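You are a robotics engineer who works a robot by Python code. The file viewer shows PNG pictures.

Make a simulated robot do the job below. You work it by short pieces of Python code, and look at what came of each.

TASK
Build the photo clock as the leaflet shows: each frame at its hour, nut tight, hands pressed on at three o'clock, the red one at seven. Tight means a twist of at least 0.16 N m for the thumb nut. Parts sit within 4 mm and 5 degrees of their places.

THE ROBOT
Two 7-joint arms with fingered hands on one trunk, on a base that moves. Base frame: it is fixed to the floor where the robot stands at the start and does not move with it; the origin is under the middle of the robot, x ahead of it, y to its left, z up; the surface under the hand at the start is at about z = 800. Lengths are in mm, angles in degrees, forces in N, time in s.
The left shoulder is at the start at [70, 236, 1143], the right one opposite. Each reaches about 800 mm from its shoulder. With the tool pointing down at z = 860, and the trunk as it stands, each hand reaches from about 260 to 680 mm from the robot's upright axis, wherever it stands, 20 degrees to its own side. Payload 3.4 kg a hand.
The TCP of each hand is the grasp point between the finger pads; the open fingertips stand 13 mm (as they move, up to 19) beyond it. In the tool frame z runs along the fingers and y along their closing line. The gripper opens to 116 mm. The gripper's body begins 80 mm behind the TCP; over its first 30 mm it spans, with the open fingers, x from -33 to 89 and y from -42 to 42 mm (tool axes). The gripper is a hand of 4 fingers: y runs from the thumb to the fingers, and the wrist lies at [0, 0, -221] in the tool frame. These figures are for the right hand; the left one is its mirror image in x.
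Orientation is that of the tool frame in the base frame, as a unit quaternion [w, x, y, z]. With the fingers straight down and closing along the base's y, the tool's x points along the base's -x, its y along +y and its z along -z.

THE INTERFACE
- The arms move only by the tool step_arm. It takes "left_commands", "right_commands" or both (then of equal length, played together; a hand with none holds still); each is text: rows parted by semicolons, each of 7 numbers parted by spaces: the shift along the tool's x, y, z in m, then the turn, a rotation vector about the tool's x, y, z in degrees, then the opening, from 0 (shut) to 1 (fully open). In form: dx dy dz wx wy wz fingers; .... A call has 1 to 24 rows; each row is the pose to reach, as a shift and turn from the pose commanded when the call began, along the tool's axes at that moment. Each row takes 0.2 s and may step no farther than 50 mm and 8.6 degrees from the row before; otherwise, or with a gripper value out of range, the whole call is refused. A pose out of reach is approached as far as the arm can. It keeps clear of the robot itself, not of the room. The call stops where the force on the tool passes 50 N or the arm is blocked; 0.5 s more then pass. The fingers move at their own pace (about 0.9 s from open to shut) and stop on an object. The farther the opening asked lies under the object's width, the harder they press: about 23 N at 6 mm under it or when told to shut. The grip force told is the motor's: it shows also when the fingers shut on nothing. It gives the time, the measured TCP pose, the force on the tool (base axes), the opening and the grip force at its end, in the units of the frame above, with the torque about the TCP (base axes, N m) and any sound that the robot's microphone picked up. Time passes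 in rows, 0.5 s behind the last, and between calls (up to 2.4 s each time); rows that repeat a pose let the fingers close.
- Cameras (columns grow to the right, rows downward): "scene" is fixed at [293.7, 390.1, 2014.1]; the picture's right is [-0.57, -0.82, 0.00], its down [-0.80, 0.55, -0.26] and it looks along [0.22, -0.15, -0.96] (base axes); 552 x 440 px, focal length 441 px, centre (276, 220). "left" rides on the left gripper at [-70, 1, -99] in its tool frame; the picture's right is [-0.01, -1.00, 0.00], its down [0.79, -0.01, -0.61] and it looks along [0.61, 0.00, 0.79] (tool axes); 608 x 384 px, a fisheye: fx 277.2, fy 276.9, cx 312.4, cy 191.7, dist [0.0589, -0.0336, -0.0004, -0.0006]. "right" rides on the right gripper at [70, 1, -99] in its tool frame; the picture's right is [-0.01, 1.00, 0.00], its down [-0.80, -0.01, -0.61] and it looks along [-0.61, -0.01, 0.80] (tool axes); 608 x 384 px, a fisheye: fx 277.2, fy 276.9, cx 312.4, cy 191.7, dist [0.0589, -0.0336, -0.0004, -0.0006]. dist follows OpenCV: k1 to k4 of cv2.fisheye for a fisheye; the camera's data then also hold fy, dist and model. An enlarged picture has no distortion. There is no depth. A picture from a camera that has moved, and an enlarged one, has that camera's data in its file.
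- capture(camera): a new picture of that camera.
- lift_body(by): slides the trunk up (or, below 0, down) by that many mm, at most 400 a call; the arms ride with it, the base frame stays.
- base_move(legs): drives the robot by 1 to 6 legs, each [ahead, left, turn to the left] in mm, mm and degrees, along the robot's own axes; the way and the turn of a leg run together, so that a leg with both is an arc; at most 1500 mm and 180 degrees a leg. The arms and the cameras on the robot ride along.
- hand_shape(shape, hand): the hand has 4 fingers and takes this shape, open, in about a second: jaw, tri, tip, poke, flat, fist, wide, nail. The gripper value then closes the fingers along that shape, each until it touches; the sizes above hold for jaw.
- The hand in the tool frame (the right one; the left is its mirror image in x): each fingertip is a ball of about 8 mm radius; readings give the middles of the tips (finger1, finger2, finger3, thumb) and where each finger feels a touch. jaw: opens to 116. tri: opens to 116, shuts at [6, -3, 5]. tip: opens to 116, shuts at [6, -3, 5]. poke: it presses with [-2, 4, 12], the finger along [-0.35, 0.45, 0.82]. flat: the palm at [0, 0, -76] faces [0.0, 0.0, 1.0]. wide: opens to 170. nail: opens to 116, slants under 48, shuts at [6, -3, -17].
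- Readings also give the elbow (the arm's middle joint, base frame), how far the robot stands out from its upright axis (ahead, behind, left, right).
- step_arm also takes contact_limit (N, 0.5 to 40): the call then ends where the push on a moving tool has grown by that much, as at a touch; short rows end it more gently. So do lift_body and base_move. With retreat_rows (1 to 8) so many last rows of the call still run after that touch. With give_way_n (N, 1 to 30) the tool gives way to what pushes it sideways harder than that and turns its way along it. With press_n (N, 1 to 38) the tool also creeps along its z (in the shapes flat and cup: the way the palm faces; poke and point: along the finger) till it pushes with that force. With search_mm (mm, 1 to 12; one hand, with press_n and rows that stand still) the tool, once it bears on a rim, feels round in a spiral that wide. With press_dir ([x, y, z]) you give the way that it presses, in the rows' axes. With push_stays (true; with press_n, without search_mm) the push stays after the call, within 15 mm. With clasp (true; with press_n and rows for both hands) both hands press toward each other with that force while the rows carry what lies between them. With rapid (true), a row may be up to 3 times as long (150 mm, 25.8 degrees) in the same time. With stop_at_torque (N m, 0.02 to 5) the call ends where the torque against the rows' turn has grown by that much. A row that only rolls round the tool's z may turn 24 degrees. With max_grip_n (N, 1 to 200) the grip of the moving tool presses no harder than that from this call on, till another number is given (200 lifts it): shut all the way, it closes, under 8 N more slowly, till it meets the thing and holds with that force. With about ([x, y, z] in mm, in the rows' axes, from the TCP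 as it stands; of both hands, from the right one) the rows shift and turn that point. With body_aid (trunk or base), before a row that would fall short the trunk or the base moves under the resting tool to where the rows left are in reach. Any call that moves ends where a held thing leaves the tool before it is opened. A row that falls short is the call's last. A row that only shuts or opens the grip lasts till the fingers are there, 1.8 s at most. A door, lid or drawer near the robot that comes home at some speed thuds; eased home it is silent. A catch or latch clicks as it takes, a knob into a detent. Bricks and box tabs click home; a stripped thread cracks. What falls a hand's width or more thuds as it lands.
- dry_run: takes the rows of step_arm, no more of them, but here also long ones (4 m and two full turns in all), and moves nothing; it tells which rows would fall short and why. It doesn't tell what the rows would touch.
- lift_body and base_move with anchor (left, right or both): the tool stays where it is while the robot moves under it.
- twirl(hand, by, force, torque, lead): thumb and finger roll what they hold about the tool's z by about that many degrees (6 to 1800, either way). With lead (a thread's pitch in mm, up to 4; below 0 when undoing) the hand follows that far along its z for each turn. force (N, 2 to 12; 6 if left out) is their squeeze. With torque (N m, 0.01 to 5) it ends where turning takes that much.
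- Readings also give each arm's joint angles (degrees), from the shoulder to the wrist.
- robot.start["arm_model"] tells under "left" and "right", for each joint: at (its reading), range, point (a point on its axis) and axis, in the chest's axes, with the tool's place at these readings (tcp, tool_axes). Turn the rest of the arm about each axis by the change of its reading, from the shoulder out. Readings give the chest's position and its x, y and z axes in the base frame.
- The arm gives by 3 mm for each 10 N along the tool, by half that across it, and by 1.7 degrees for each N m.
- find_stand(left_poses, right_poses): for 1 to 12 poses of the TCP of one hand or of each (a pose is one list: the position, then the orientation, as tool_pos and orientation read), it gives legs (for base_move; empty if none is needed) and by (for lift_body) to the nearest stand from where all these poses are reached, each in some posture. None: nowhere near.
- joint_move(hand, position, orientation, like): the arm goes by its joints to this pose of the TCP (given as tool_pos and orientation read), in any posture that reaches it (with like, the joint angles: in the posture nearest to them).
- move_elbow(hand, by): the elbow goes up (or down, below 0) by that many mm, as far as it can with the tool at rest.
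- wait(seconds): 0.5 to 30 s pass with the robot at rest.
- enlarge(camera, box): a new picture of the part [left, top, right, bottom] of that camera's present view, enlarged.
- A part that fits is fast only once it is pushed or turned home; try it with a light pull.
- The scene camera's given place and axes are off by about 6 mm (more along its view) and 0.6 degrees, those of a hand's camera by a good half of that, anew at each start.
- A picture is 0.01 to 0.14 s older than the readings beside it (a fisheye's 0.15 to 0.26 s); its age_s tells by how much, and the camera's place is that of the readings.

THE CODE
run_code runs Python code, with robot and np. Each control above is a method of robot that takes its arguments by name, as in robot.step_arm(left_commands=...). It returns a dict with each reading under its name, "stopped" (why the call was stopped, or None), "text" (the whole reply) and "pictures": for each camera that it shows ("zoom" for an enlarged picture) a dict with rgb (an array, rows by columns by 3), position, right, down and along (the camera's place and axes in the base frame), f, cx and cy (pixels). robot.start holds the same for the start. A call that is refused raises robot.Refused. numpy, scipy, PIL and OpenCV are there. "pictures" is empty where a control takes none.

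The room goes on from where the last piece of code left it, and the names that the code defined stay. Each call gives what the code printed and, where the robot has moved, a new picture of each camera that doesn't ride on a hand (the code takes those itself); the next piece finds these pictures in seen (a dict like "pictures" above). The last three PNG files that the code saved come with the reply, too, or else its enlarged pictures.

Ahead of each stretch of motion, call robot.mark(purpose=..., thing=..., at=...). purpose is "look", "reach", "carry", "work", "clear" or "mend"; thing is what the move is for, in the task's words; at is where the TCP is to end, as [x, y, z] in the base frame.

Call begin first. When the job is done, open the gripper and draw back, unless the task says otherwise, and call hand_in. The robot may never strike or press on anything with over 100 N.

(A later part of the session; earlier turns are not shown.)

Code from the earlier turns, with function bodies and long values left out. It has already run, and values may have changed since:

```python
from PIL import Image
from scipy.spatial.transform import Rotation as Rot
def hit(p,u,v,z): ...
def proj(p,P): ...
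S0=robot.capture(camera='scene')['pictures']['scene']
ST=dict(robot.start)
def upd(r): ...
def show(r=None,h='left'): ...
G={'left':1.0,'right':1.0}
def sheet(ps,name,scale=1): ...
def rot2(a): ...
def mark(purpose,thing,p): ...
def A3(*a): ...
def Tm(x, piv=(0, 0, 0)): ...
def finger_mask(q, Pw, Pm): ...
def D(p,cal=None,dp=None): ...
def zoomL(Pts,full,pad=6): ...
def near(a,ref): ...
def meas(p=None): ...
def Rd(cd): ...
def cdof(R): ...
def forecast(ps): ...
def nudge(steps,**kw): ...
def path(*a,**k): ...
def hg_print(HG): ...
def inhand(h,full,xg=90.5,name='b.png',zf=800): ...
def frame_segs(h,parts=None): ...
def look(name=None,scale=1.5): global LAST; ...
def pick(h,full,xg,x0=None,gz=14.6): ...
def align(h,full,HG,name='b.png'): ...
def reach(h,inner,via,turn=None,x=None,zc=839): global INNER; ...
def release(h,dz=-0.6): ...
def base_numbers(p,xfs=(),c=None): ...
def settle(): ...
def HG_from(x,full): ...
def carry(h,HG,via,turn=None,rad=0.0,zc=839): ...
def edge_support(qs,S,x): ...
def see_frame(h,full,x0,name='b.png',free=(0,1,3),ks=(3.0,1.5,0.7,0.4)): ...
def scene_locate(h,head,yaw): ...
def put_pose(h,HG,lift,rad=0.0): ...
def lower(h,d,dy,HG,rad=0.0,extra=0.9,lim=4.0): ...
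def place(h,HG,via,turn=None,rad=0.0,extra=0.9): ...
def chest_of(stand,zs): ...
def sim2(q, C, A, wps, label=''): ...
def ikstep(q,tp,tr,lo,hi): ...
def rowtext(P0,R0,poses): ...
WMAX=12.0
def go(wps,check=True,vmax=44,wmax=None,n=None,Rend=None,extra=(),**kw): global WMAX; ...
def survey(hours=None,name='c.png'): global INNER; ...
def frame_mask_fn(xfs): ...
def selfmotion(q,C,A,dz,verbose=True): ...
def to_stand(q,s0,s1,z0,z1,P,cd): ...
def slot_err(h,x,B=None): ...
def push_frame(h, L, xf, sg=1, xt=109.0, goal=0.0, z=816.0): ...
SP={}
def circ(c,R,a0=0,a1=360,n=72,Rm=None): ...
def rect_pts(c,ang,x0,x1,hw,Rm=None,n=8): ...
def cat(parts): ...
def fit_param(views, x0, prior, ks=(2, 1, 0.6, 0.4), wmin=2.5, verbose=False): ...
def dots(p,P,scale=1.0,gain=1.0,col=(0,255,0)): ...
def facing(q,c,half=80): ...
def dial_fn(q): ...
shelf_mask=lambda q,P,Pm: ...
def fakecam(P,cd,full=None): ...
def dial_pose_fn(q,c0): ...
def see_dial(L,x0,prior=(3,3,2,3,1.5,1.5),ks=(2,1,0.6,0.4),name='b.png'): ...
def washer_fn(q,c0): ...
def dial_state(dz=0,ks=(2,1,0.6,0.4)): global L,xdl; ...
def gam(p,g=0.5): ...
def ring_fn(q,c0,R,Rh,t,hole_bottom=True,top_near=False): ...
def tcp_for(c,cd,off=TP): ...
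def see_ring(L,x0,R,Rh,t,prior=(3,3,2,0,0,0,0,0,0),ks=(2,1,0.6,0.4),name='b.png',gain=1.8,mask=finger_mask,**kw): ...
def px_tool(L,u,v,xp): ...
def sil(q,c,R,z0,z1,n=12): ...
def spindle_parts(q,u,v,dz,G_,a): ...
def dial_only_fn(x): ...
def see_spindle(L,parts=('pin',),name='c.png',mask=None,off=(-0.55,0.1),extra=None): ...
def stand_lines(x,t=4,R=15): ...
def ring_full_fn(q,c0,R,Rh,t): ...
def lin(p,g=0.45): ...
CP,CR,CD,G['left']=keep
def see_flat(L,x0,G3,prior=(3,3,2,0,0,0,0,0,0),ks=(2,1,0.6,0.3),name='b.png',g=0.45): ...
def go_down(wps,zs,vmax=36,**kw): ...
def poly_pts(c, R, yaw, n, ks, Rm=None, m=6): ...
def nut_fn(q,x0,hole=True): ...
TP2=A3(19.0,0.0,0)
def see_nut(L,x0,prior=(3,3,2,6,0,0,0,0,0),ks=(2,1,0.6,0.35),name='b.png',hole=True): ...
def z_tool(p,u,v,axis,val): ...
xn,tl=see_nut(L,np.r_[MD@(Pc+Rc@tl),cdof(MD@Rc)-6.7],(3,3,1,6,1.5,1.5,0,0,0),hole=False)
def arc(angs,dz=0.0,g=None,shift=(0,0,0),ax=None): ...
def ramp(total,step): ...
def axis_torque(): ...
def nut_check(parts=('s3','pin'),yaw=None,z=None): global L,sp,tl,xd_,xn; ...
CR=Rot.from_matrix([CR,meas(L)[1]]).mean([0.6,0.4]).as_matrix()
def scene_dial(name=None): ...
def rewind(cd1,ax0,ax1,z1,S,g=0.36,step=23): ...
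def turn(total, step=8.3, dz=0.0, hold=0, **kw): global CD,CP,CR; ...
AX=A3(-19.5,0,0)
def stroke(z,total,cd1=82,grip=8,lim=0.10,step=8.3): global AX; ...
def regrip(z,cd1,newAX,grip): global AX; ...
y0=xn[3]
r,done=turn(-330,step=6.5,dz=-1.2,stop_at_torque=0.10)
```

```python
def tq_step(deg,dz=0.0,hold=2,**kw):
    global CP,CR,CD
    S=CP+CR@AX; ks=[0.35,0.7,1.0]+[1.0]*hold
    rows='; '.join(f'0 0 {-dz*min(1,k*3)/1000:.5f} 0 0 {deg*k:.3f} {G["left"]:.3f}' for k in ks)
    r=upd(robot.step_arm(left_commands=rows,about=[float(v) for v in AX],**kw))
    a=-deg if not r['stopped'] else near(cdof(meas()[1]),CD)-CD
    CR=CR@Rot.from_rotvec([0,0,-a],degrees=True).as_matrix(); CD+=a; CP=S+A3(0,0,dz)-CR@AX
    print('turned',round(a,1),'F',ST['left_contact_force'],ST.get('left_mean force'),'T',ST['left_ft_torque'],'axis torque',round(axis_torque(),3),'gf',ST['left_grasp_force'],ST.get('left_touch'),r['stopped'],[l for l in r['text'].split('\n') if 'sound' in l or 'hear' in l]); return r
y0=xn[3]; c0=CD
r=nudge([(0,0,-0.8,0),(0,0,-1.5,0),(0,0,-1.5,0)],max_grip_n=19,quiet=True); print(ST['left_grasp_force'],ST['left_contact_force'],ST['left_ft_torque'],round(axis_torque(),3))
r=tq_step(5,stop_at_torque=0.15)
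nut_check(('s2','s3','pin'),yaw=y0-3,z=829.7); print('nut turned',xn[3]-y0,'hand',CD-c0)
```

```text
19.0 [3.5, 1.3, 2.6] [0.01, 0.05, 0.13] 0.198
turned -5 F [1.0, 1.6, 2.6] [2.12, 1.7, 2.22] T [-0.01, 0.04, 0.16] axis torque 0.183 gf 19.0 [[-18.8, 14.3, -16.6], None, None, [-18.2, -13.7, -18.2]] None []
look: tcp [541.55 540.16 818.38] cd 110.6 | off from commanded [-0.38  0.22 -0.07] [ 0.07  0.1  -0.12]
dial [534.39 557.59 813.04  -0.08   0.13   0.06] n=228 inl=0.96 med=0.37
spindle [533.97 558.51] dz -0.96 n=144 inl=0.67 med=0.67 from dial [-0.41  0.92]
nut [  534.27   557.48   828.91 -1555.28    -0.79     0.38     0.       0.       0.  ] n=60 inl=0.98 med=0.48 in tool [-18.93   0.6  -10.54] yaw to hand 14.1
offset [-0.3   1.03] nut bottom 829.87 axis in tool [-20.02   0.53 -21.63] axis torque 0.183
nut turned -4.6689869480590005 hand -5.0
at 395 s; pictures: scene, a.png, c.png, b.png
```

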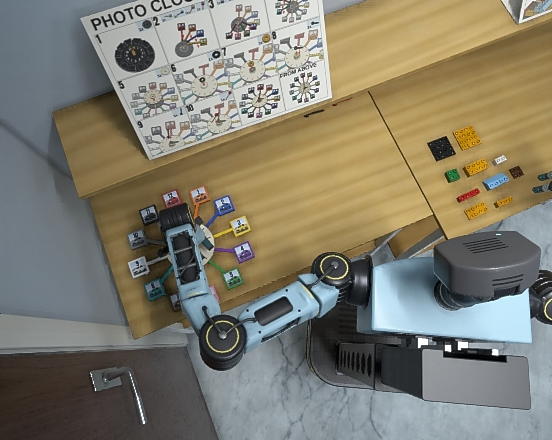

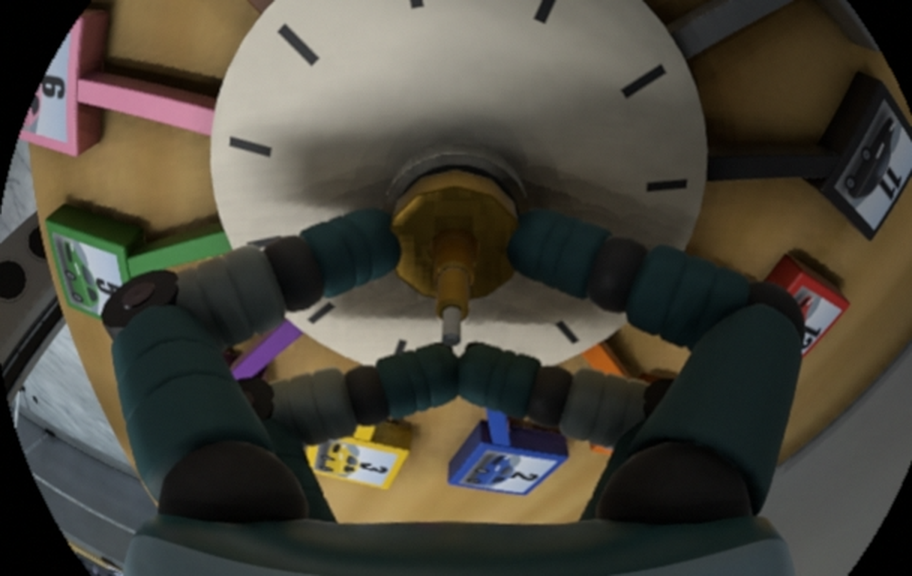

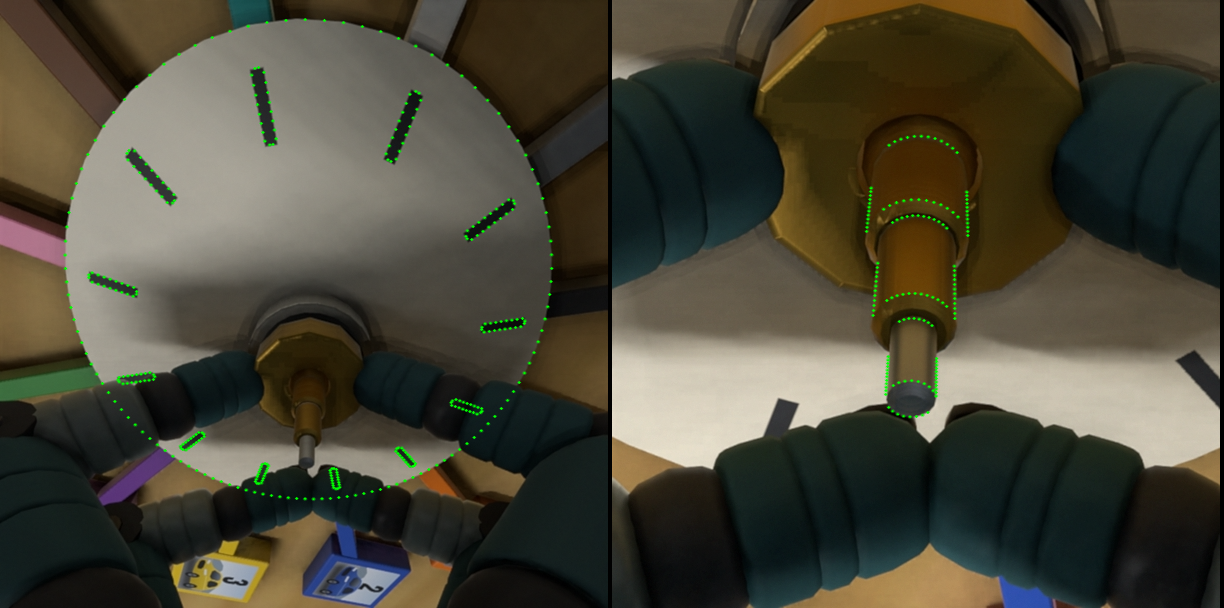

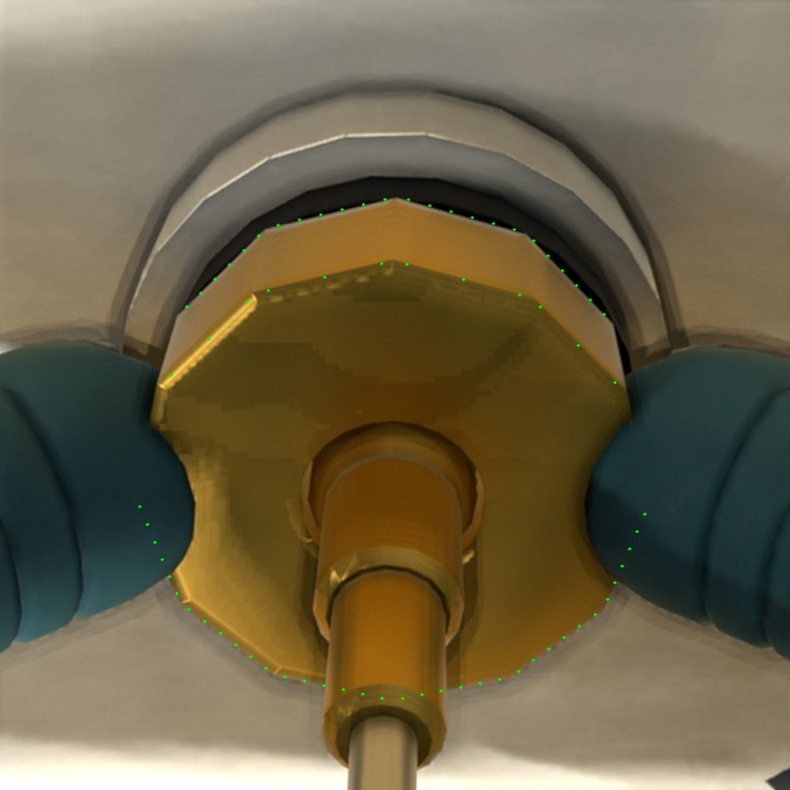

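```python
y0=xn[3]; c0=CD
r=tq_step(7,dz=-1.0,stop_at_torque=0.12); print(ST['left_joint angles'])
nut_check(('s2','s3','pin'),yaw=y0-6,z=829.7); print('nut turned',xn[3]-y0,'hand',CD-c0)
```

```text
turned -7 F [2.2, 1.1, 3.8] [1.76, 1.06, 3.97] T [0.06, 0.08, 0.2] axis torque 0.241 gf 18.7 [[-19.2, 15.0, -17.2], None, None, [-17.3, -14.0, -18.1]] None []
[67.8, 134.2, -82.5, 111.6, 101.2, -76.5, -161.3]
look: tcp [539.85 539.   818.61] cd 103.87 | off from commanded [ 0.05 -0.28  1.16] [0.17 0.1  0.15]
dial [535.02 557.18 813.51  -0.02   0.01   0.07] n=229 inl=0.96 med=0.37
spindle [534.59 558.06] dz -0.49 n=144 inl=0.65 med=0.93 from dial [-0.44  0.88]
nut [  534.83   556.94   829.13 -1560.52    -0.74     0.39     0.       0.       0.  ] n=59 inl=0.93 med=0.47 in tool [-18.81   0.59 -10.54] yaw to hand -14.4
offset [-0.24  1.12] nut bottom 829.61 axis in tool [-19.99   0.56 -21.41] axis torque 0.241
nut turned -5.238315693679397 hand -7.0
at 396 s; pictures: scene, a.png, c.png, b.png
```

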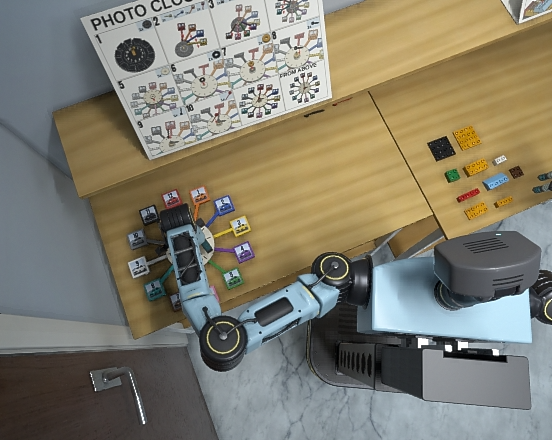

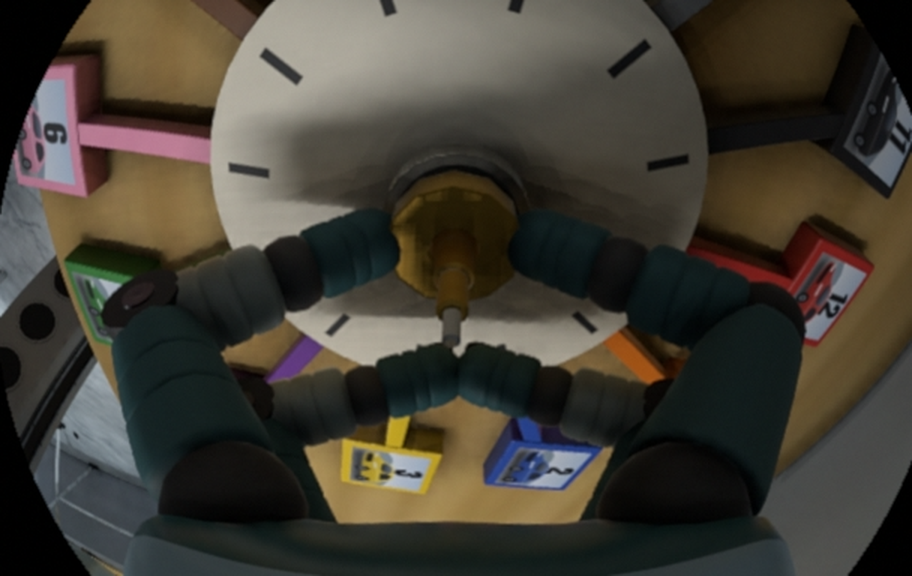

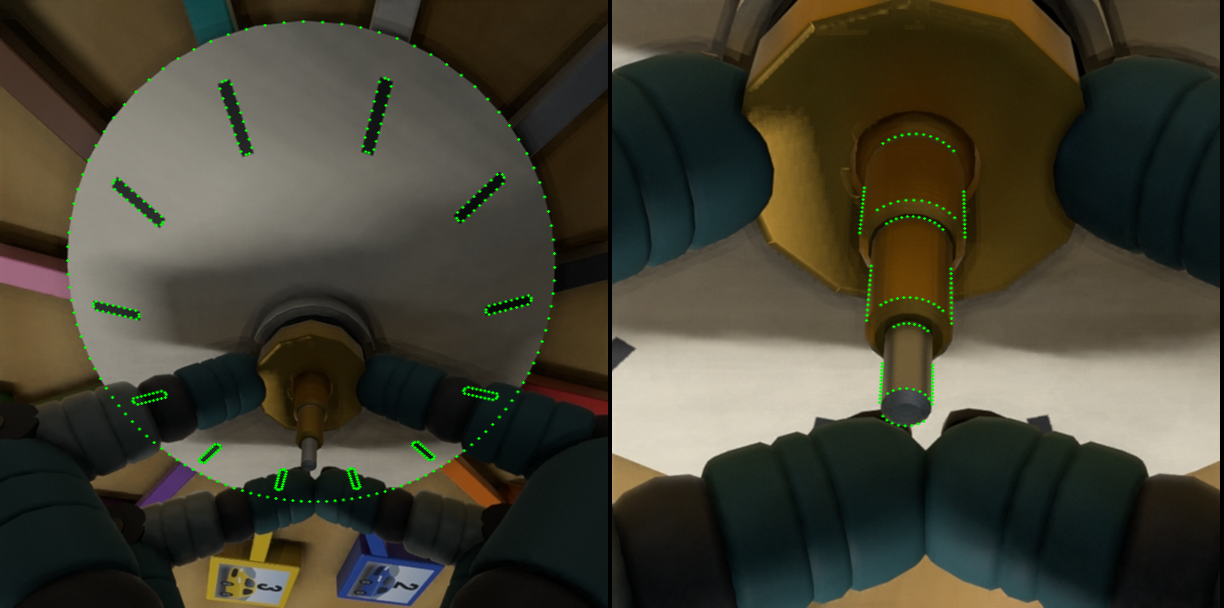

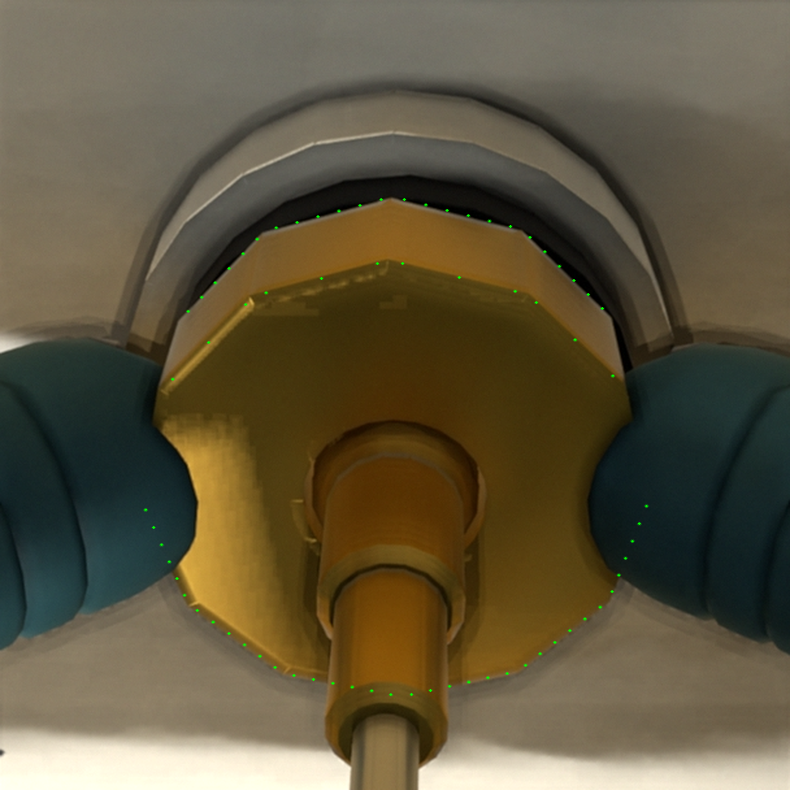

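```python
for i in range(2):
    settle(); print(ST['left_ft_torque'],ST['left_contact_force'],round(axis_torque(),3))
uv=proj(D(S0),A3(785,30,804)); ps_=robot.enlarge(camera='scene',box=[int(uv[0]-46),int(uv[1]-37),int(uv[0]+46),int(uv[1]+37)])['pictures']['zoom']; SP['hs']=ps_
sheet([gam(SP['hour'],0.7),gam(SP['hour2'],0.7)],'a.png'); sheet([gam(SP['minute'],0.7),gam(SP['red'],0.7)],'b.png'); sheet([gam(ps_,0.7),gam(SP['hub2'],0.7)],'c.png')
```

```text
[0.05, 0.09, 0.21] [2.4, 1.3, 4.0] 0.255
[0.06, 0.07, 0.24] [1.9, -0.5, 4.2] 0.274
at 397 s; pictures: scene, a.png, b.png, c.png
```

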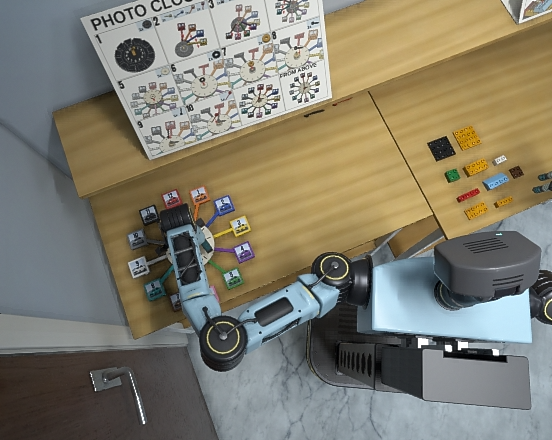

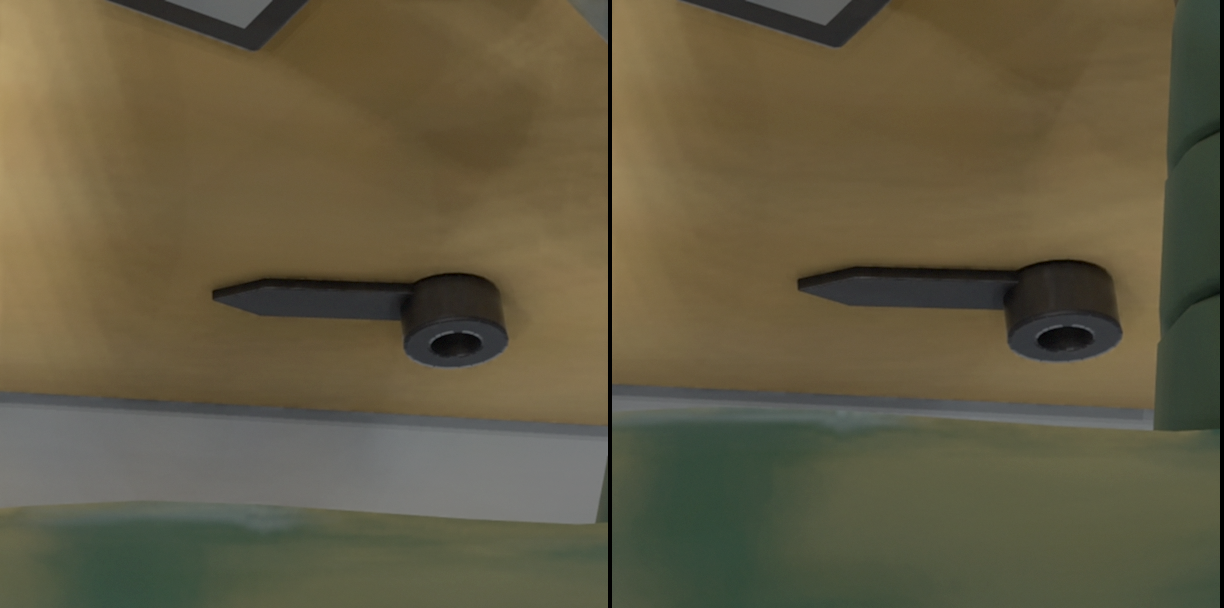

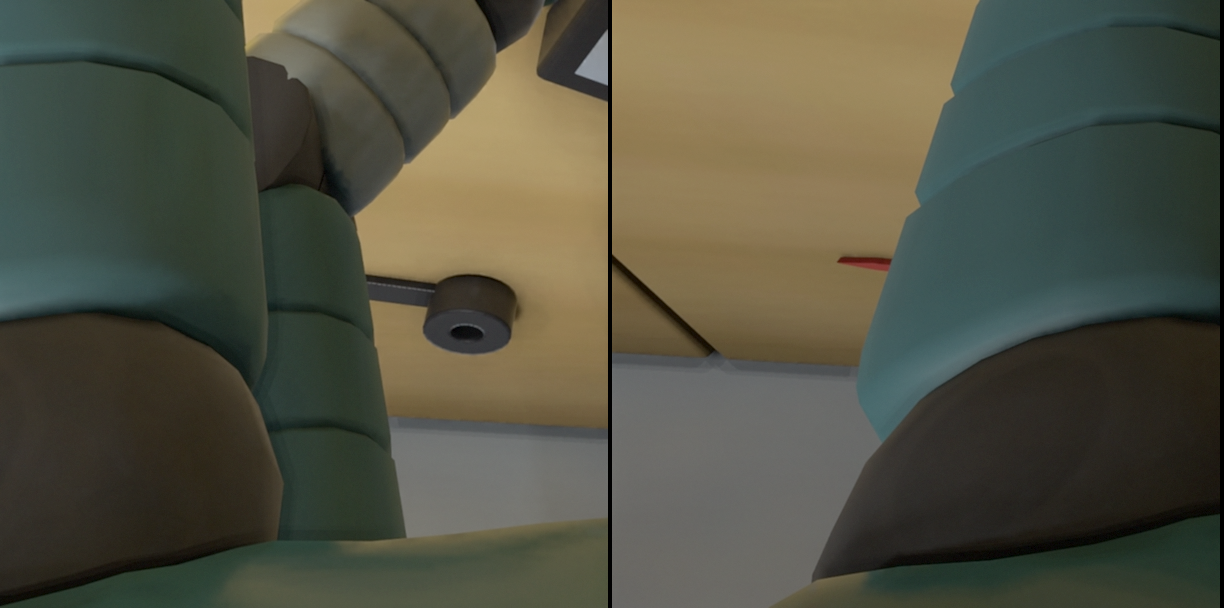

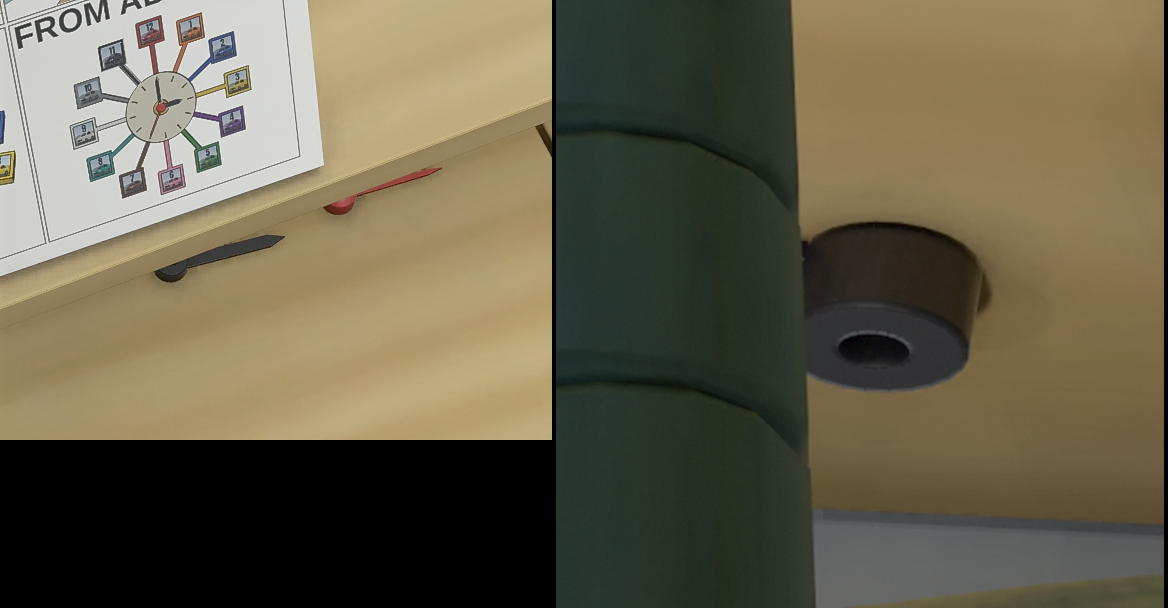

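```python
import os
print(sorted(os.listdir('.')))
for k in SP: 
    v=SP[k]; 
    print(k, type(v), (v['rgb'].shape, np.round(D(v)['position']), v['f']) if isinstance(v,dict) else '')
sheet([lin(SP['hour3'],0.5),lin(SP['minute'],0.5)],'a.png')
sheet([lin(SP['hub2'],0.5),lin(SP['red'],0.6)],'b.png')
sheet([lin(SP['hs'],0.6),lin(SP['hour2'],0.5)],'c.png')
```

```text
['.link', '.mark', '.new', '.shown', 'a.png', 'b.png', 'c.png', 'd.png', 'l.png', 'now.json', 'pics', 'printed.txt', 'r.png']
hour <class 'dict'> ((608, 608, 3), array([557., 117., 924.]), 1434.5)
minute <class 'dict'> ((608, 608, 3), array([557., 117., 924.]), 1103.0)
red <class 'dict'> ((608, 608, 3), array([557., 117., 924.]), 855.5)
nut <class 'dict'> ((608, 608, 3), array([557., 117., 924.]), 2133.2)
washer <class 'dict'> ((608, 608, 3), array([557., 117., 924.]), 1769.1)
hour2 <class 'dict'> ((608, 608, 3), array([555., 118., 910.]), 1509.5)
hub2 <class 'dict'> ((608, 608, 3), array([555., 118., 910.]), 2268.1)
dial2 <class 'dict'> ((608, 608, 3), array([555., 118., 910.]), 326.5)
washer3 <class 'dict'> ((608, 608, 3), array([710., 417., 928.]), 943.7)
nut3 <class 'dict'> ((608, 608, 3), array([710., 417., 928.]), 361.9)
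wn_scene <class 'dict'> ((440, 552, 3), array([ 209.,  435., 2016.]), 4042.4)
nut4 <class 'dict'> ((608, 608, 3), array([717., 331., 906.]), 1215.1)
hour3 <class 'dict'> ((608, 608, 3), array([705., 291., 905.]), 985.8)
hs <class 'dict'> ((440, 552, 3), array([ 209.,  435., 2016.]), 2622.1)
at 397 s; pictures: a.png, b.png, c.png
```

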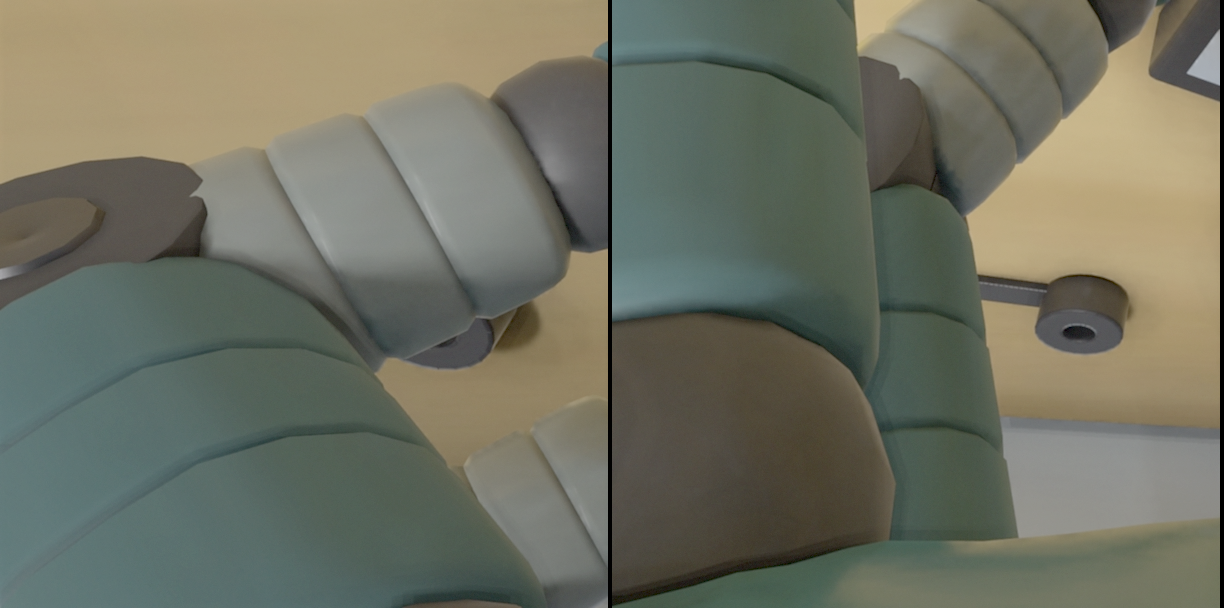

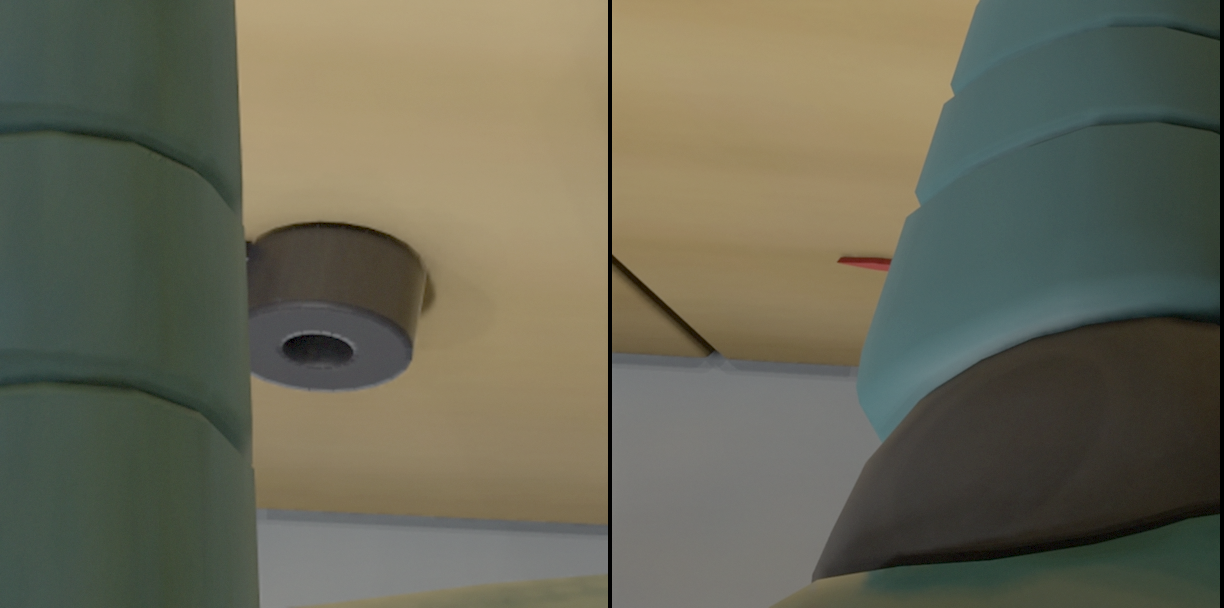

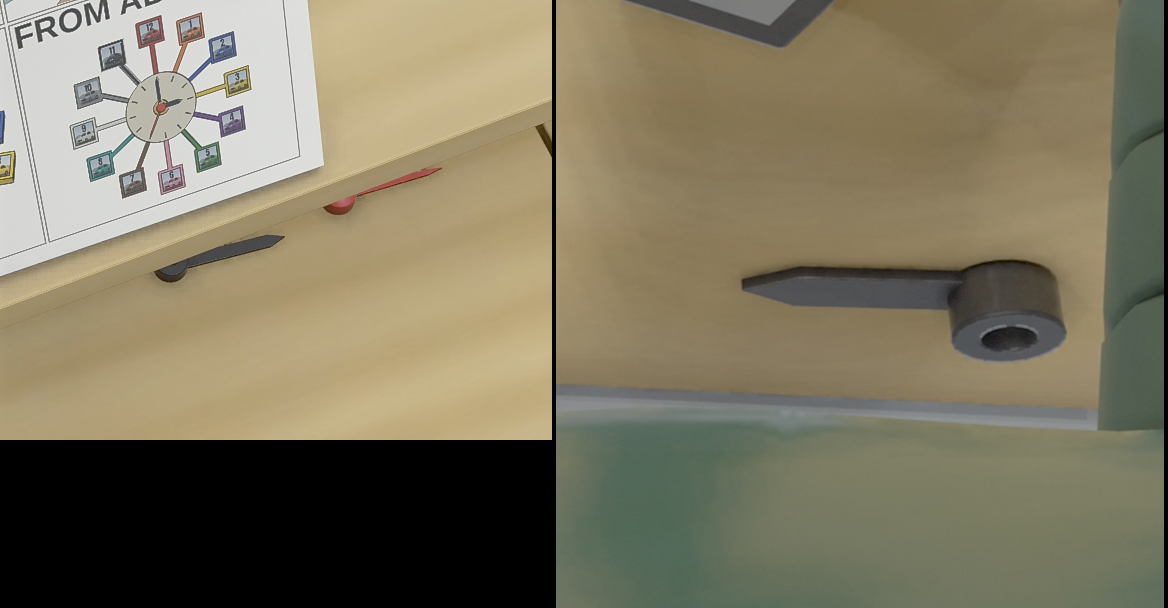

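```python
def seg(a,b,n):
    a=np.array(a,float);b=np.array(b,float); s=np.linspace(0.06,0.94,n)[:,None]; t=(b-a)/np.linalg.norm(b-a)
    return a+(b-a)*s,np.tile(t,(n,1))
def hand_fn(q,c0,ang0,hole=True,blade=(0,1),hub=True,tipseg=True):
    # x: u,v,z,ang,pitch,roll,R,h,Rh,w0,w1,L1,L2,t
    a=np.degrees(np.arctan2(q['position'][1]-c0[1],q['position'][0]-c0[0])); side=np.sign(np.sin(np.radians(a-ang0)))
    def fn(x):
        Rm,tt=Tm(x[:6]); Rn=Rm@rot2(-x[3]); c=lambda z:Rm@A3(0,0,z)+tt; R,h,Rh,w0,w1,L1,L2,t=x[6:14]; P=[]
        if hub:
            P+=[circ(c(h),R,a+95,a+265,50,Rn),circ(c(h),R,a-60,a+60,24,Rn)]
            P+=[circ(c(0),R,a-45,a+45,24,Rn)]
            for s in(-1,1):
                if s*side>0 or True:
                    d=Rn@A3(np.cos(np.radians(a+s*87)),np.sin(np.radians(a+s*87)),0)*R; P.append(seg(c(3.2)+d,c(h-0.8)+d,8))
            if hole: P.append(circ(c(h),Rh,0,360,30,Rn))
        if blade is not None:
            W=lambda p:Rm@np.array(p,float)+tt; l0=R+3+blade[0]*(L1-R-3); l1=R+3+blade[1]*(L1-R-3); wf=lambda l:w0+(w1-w0)*(l-R)/(L1-R)
            P+=[seg(W([l0,side*wf(l0),0]),W([l1,side*wf(l1),0]),20),seg(W([l0+3,-side*wf(l0+3),t]),W([l1,-side*wf(l1),t]),20)]
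            if tipseg: P+=[seg(W([L1,side*w1,0]),W([L2,0,0]),8),seg(W([L1,-side*w1,t]),W([L2,0,t]),8),seg(W([L2,0,0]),W([L2,0,t]),3)]
        return cat(P)
    return fn
p=lin(SP['hour2'],0.5); q=D(p)
print('hub top',hit(q,1009-556,338,809.5),'tip',hit(q,742-556,286,801),'shoulder near',hit(q,800-556,267,800),'far',hit(q,795-556,305,802))
c=hit(q,1009-556,338,809.5); tp=hit(q,742-556,286,801); ang=np.degrees(np.arctan2(*(tp-c)[1::-1]))
x0=[c[0],c[1],800,ang,0,0,8.8,9.5,4.2,4.5,4.5,33,np.linalg.norm((tp-c)[:2]),1.6]
fn=hand_fn(q,c,ang); x,info=fit_param([(q,fn,None)],x0,(4,4,0,6,0,0,1,2,1,2,2,4,3,1),(2,1.2,0.7,0.5)); print(x.round(2),info); XH=x
Image.fromarray(dots(p,fn(x)[0],2)).save('a.png')
p=lin(SP['hub2'],0.5); q=D(p); c=hit(q,320,348,809.5); print(c)
x0=[c[0],c[1],800,-90,0,0,8.8,9.5,3.2,4,4,50,60,1.6]; fn=hand_fn(q,c,-90,blade=None); x,info=fit_param([(q,fn,finger_mask if 0 else None)],x0,(4,4,0,0,0,0,1,2,1,0,0,0,0,0),(2,1.2,0.7,0.5)); print(x.round(2),info); XM=x
Image.fromarray(dots(p,fn(x)[0],1.5)).save('b.png')
q=D(SP['hs']); 
for nm,a,b in(('minute',(171,270),(284,238)),('red',(339,204),(441,170))):
    A_=hit(q,*a,804); B_=hit(q,*b,801); print(nm,A_.round(1),B_.round(1),np.linalg.norm((B_-A_)[:2]).round(1),np.degrees(np.arctan2(*(B_-A_)[1::-1])).round(1))
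Image.fromarray(gam(SP['hs'],0.6)[140:310,130:470]).resize((1360,680),Image.LANCZOS).save('c.png')
```

```text
hub top [794.82471    194.53345003 809.5       ] tip [801.37348698 154.06309619 801.        ] shoulder near [796.08775955 162.5418021  800.        ] far [804.74187458 163.08625676 802.        ]
[798.37 195.69 800.   -86.25   0.     0.     8.54   8.11   4.23   4.62   4.63  32.77  41.74   1.99] n=203 inl=0.85 med=0.60
[782.25688144  90.44668674 809.5       ]
[782.32  90.31 800.   -90.     0.     0.     8.7    9.48   3.     4.     4.    50.    60.     1.6 ] n=98 inl=0.70 med=0.91
minute [781.2  92.1 804. ] [776.6  30.2 801. ] 62.0 -94.2
red [781.9  -3.  804. ] [780.5 -61.2 801. ] 58.2 -91.3
at 397 s; pictures: a.png, b.png, c.png
```

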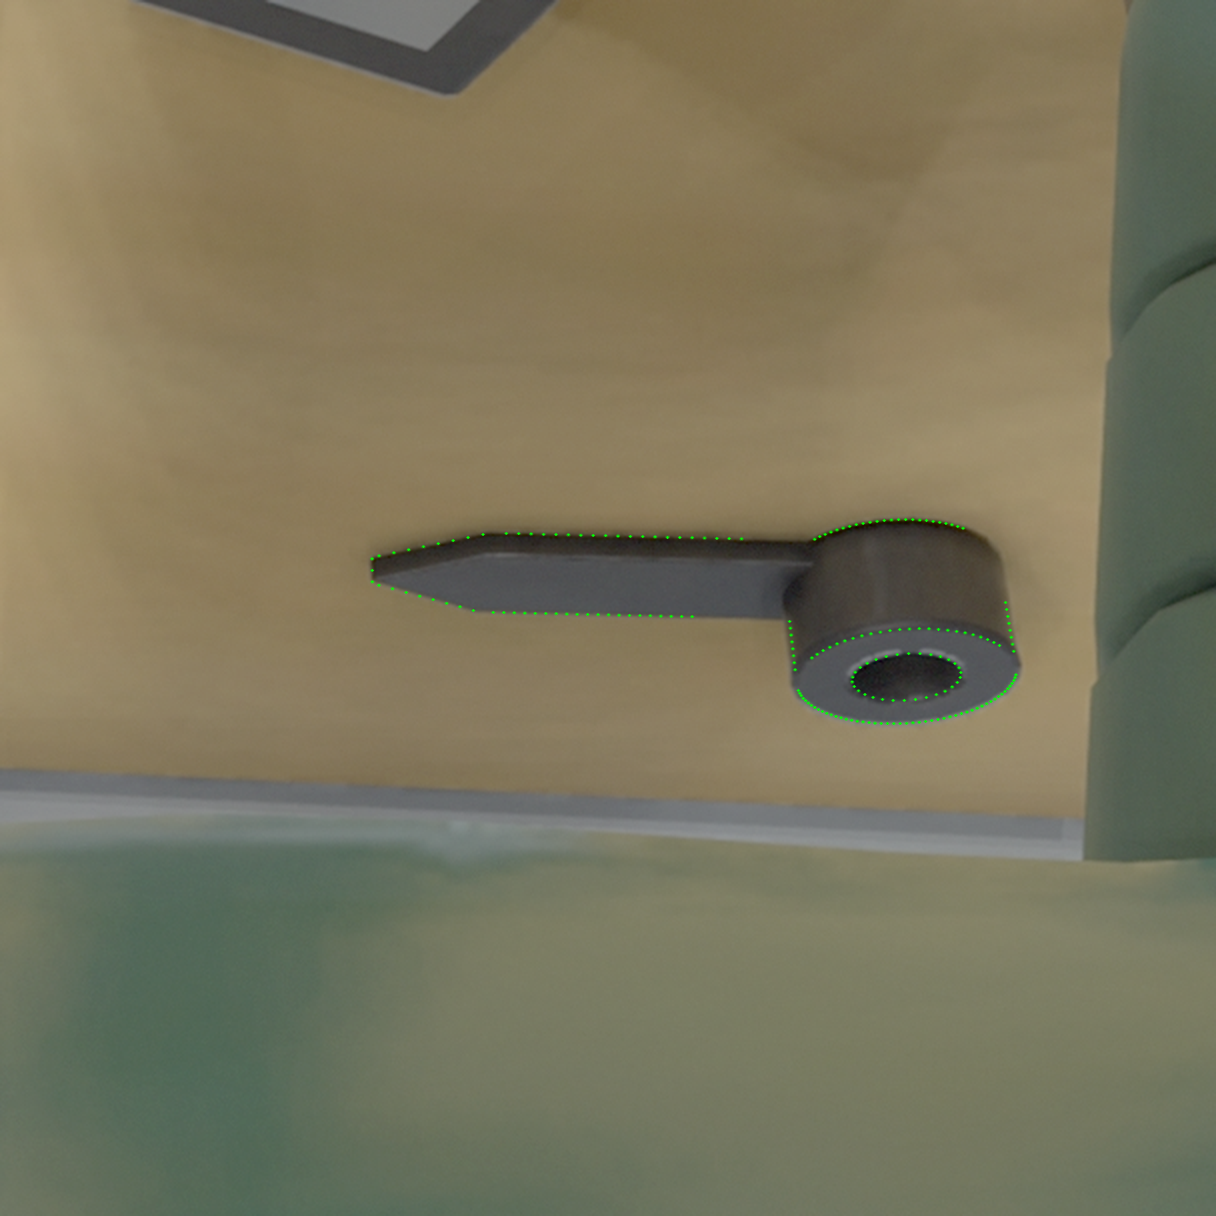

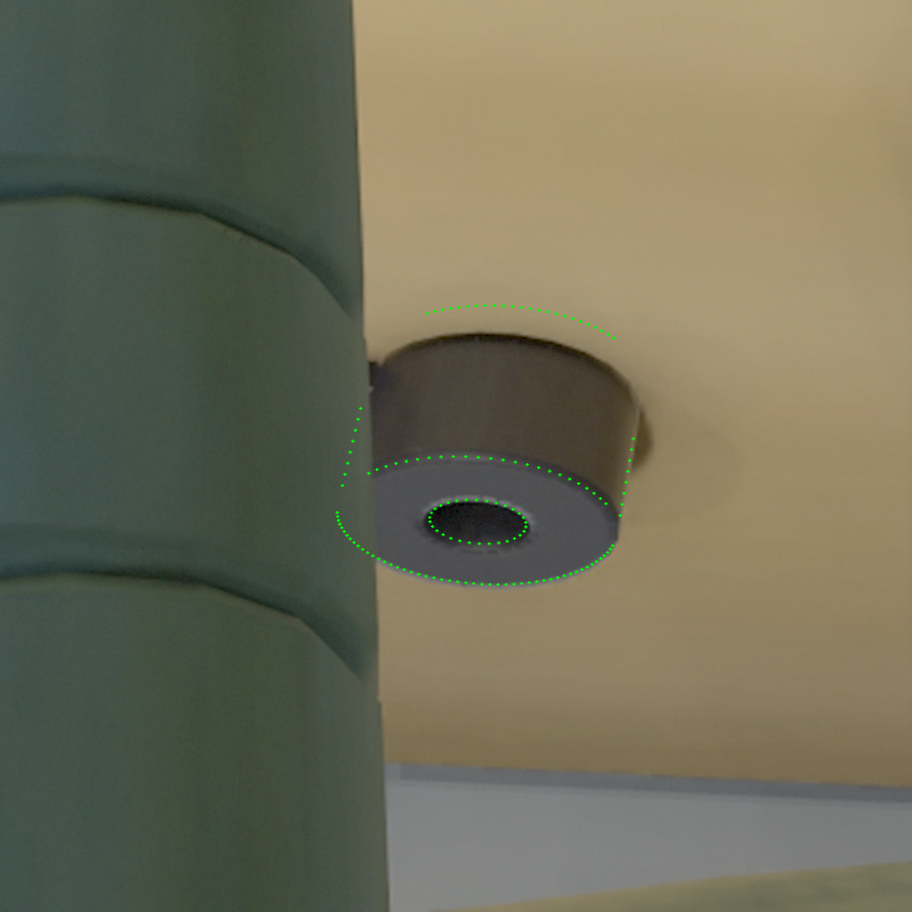

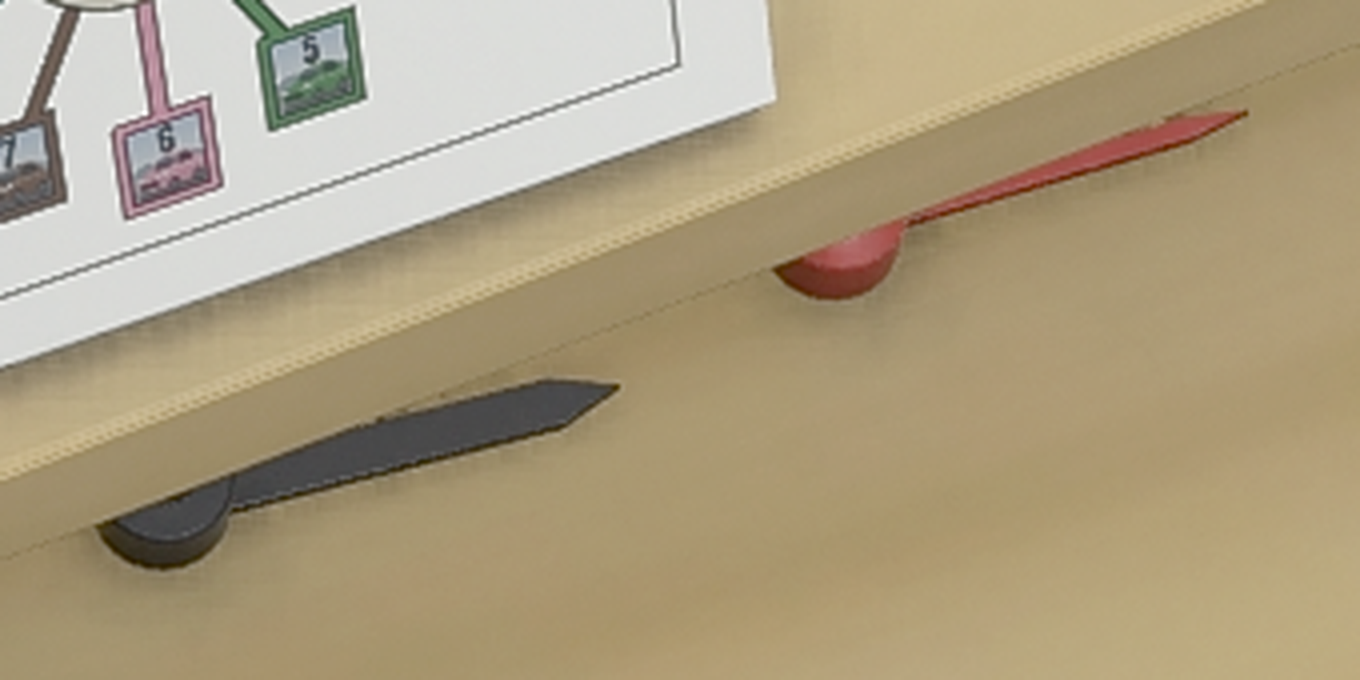

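```python
d=Rd(CD)@A3(1,0,0); print(d)
t1=tcp_for(XH[:2],-176.2,TP2); print(t1)
wps=[(CP[0]+45*d[0],CP[1]+45*d[1],826,CD+6,0.36),(620,380,834,-215,0.34),(735,225,828,-180,0.3),(t1[0],t1[1],812,-176.2,0.3)]
ps=path(wps,44,WMAX,None,None); print(len(ps)); c,qs=forecast(ps); print(c,qs[-1].round())
```

```text
[ 0.23717466 -0.97146703  0.        ]
[779.40973415 194.43284493]
16
forecast: rows 16 shelf clearance 28 at [ 633.  360. 1055.] max v 599 q7 -155..-44 end q [  71.   53.  -60.   70.   74. -100.  -46.] elbow [533. 369. 991.] err 0.0
27.896344589500274 [  71.   53.  -60.   70.   74. -100.  -46.]
at 397 s; pictures: none, as the robot has not moved
```

```python
d=Rd(CD)@A3(1,0,0)
mark('clear','thumb nut',CP)
r=nudge([(0,0,0,0,0.36)]); print(ST['left_fingertips'])
assert not r['stopped'] and min(abs(t[1]) for t in ST['left_fingertips'])>22
t1=tcp_for(XH[:2],-176.2,TP2)
mark('reach','short black hour hand',(t1[0],t1[1],797))
r=go([(CP[0]+48*d[0],CP[1]+48*d[1],823,CD+5,0.36),(620,380,828,-215,0.36),(735,225,824,-180,0.26),(t1[0]-1,t1[1],810,-176.2,0.26)])
settle(); L=look('a.png'); print(ST['left_fingertips'])
p=zoomL([A3(XH[0]+a,XH[1]+b,z) for a in(-14,14) for b in(-46,16) for z in(800,808)],L); Image.fromarray(gam(p,0.5)).resize((1000,1000),Image.LANCZOS).save('b.png')
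```

```text
t=399.1 stop=None uvz=[540.08 539.51 818.1 ] cd=104.25 tilt=0.57 w=40.9 gf=0.1 F=[1.2, -0.1, 0.0] T=[-0.01, 0.01, 0.02]
   q [67.7, 134.1, -82.5, 111.5, 101.2, -76.7, -161.1] elbow [ 242.  537. 1106.] chest z 1037.2
   | left_mean force: [0.55, -0.43, 0.77]
   | left joints allow a turn about the tool's z of: [10.0, -360.0]
   cmd [539.8  539.28 817.45] -256.28
[[-18.5, 27.1, -14.9], [18.8, 26.0, -15.2], [19.7, -24.5, -15.4], [-19.5, -27.4, -15.2]]
forecast: rows 16 shelf clearance 34 at [ 650.  334. 1049.] max v 599 q7 -156..-43 end q [ 71.  54. -61.  71.  75. -99. -45.] elbow [533. 371. 991.] err 0.0
t=402.6 stop=None uvz=[775.93 192.36 809.3 ] cd=-176.18 tilt=0.34 w=29.2 gf=0.1 F=[0.2, -0.2, -0.5] T=[0.01, -0.01, -0.01]
   q [70.1, 53.7, -59.6, 71.8, 74.5, -99.6, -44.9] elbow [533. 370. 992.] chest z 1037.7
   | left joints allow a turn about the tool's z of: [120.0, -220.0]
   cmd [778.41 194.43 810.  ] -176.2
look: tcp [776.98 192.31 809.37] cd -176.22 | off from commanded [-1.43 -2.12 -0.63] [-0.09  0.15 -0.02]
[[-18.6, 22.5, -17.0], [18.7, 22.7, -18.1], [19.2, -22.7, -18.4], [-18.5, -22.5, -16.6]]
at 403 s; pictures: scene, a.png, b.png
```

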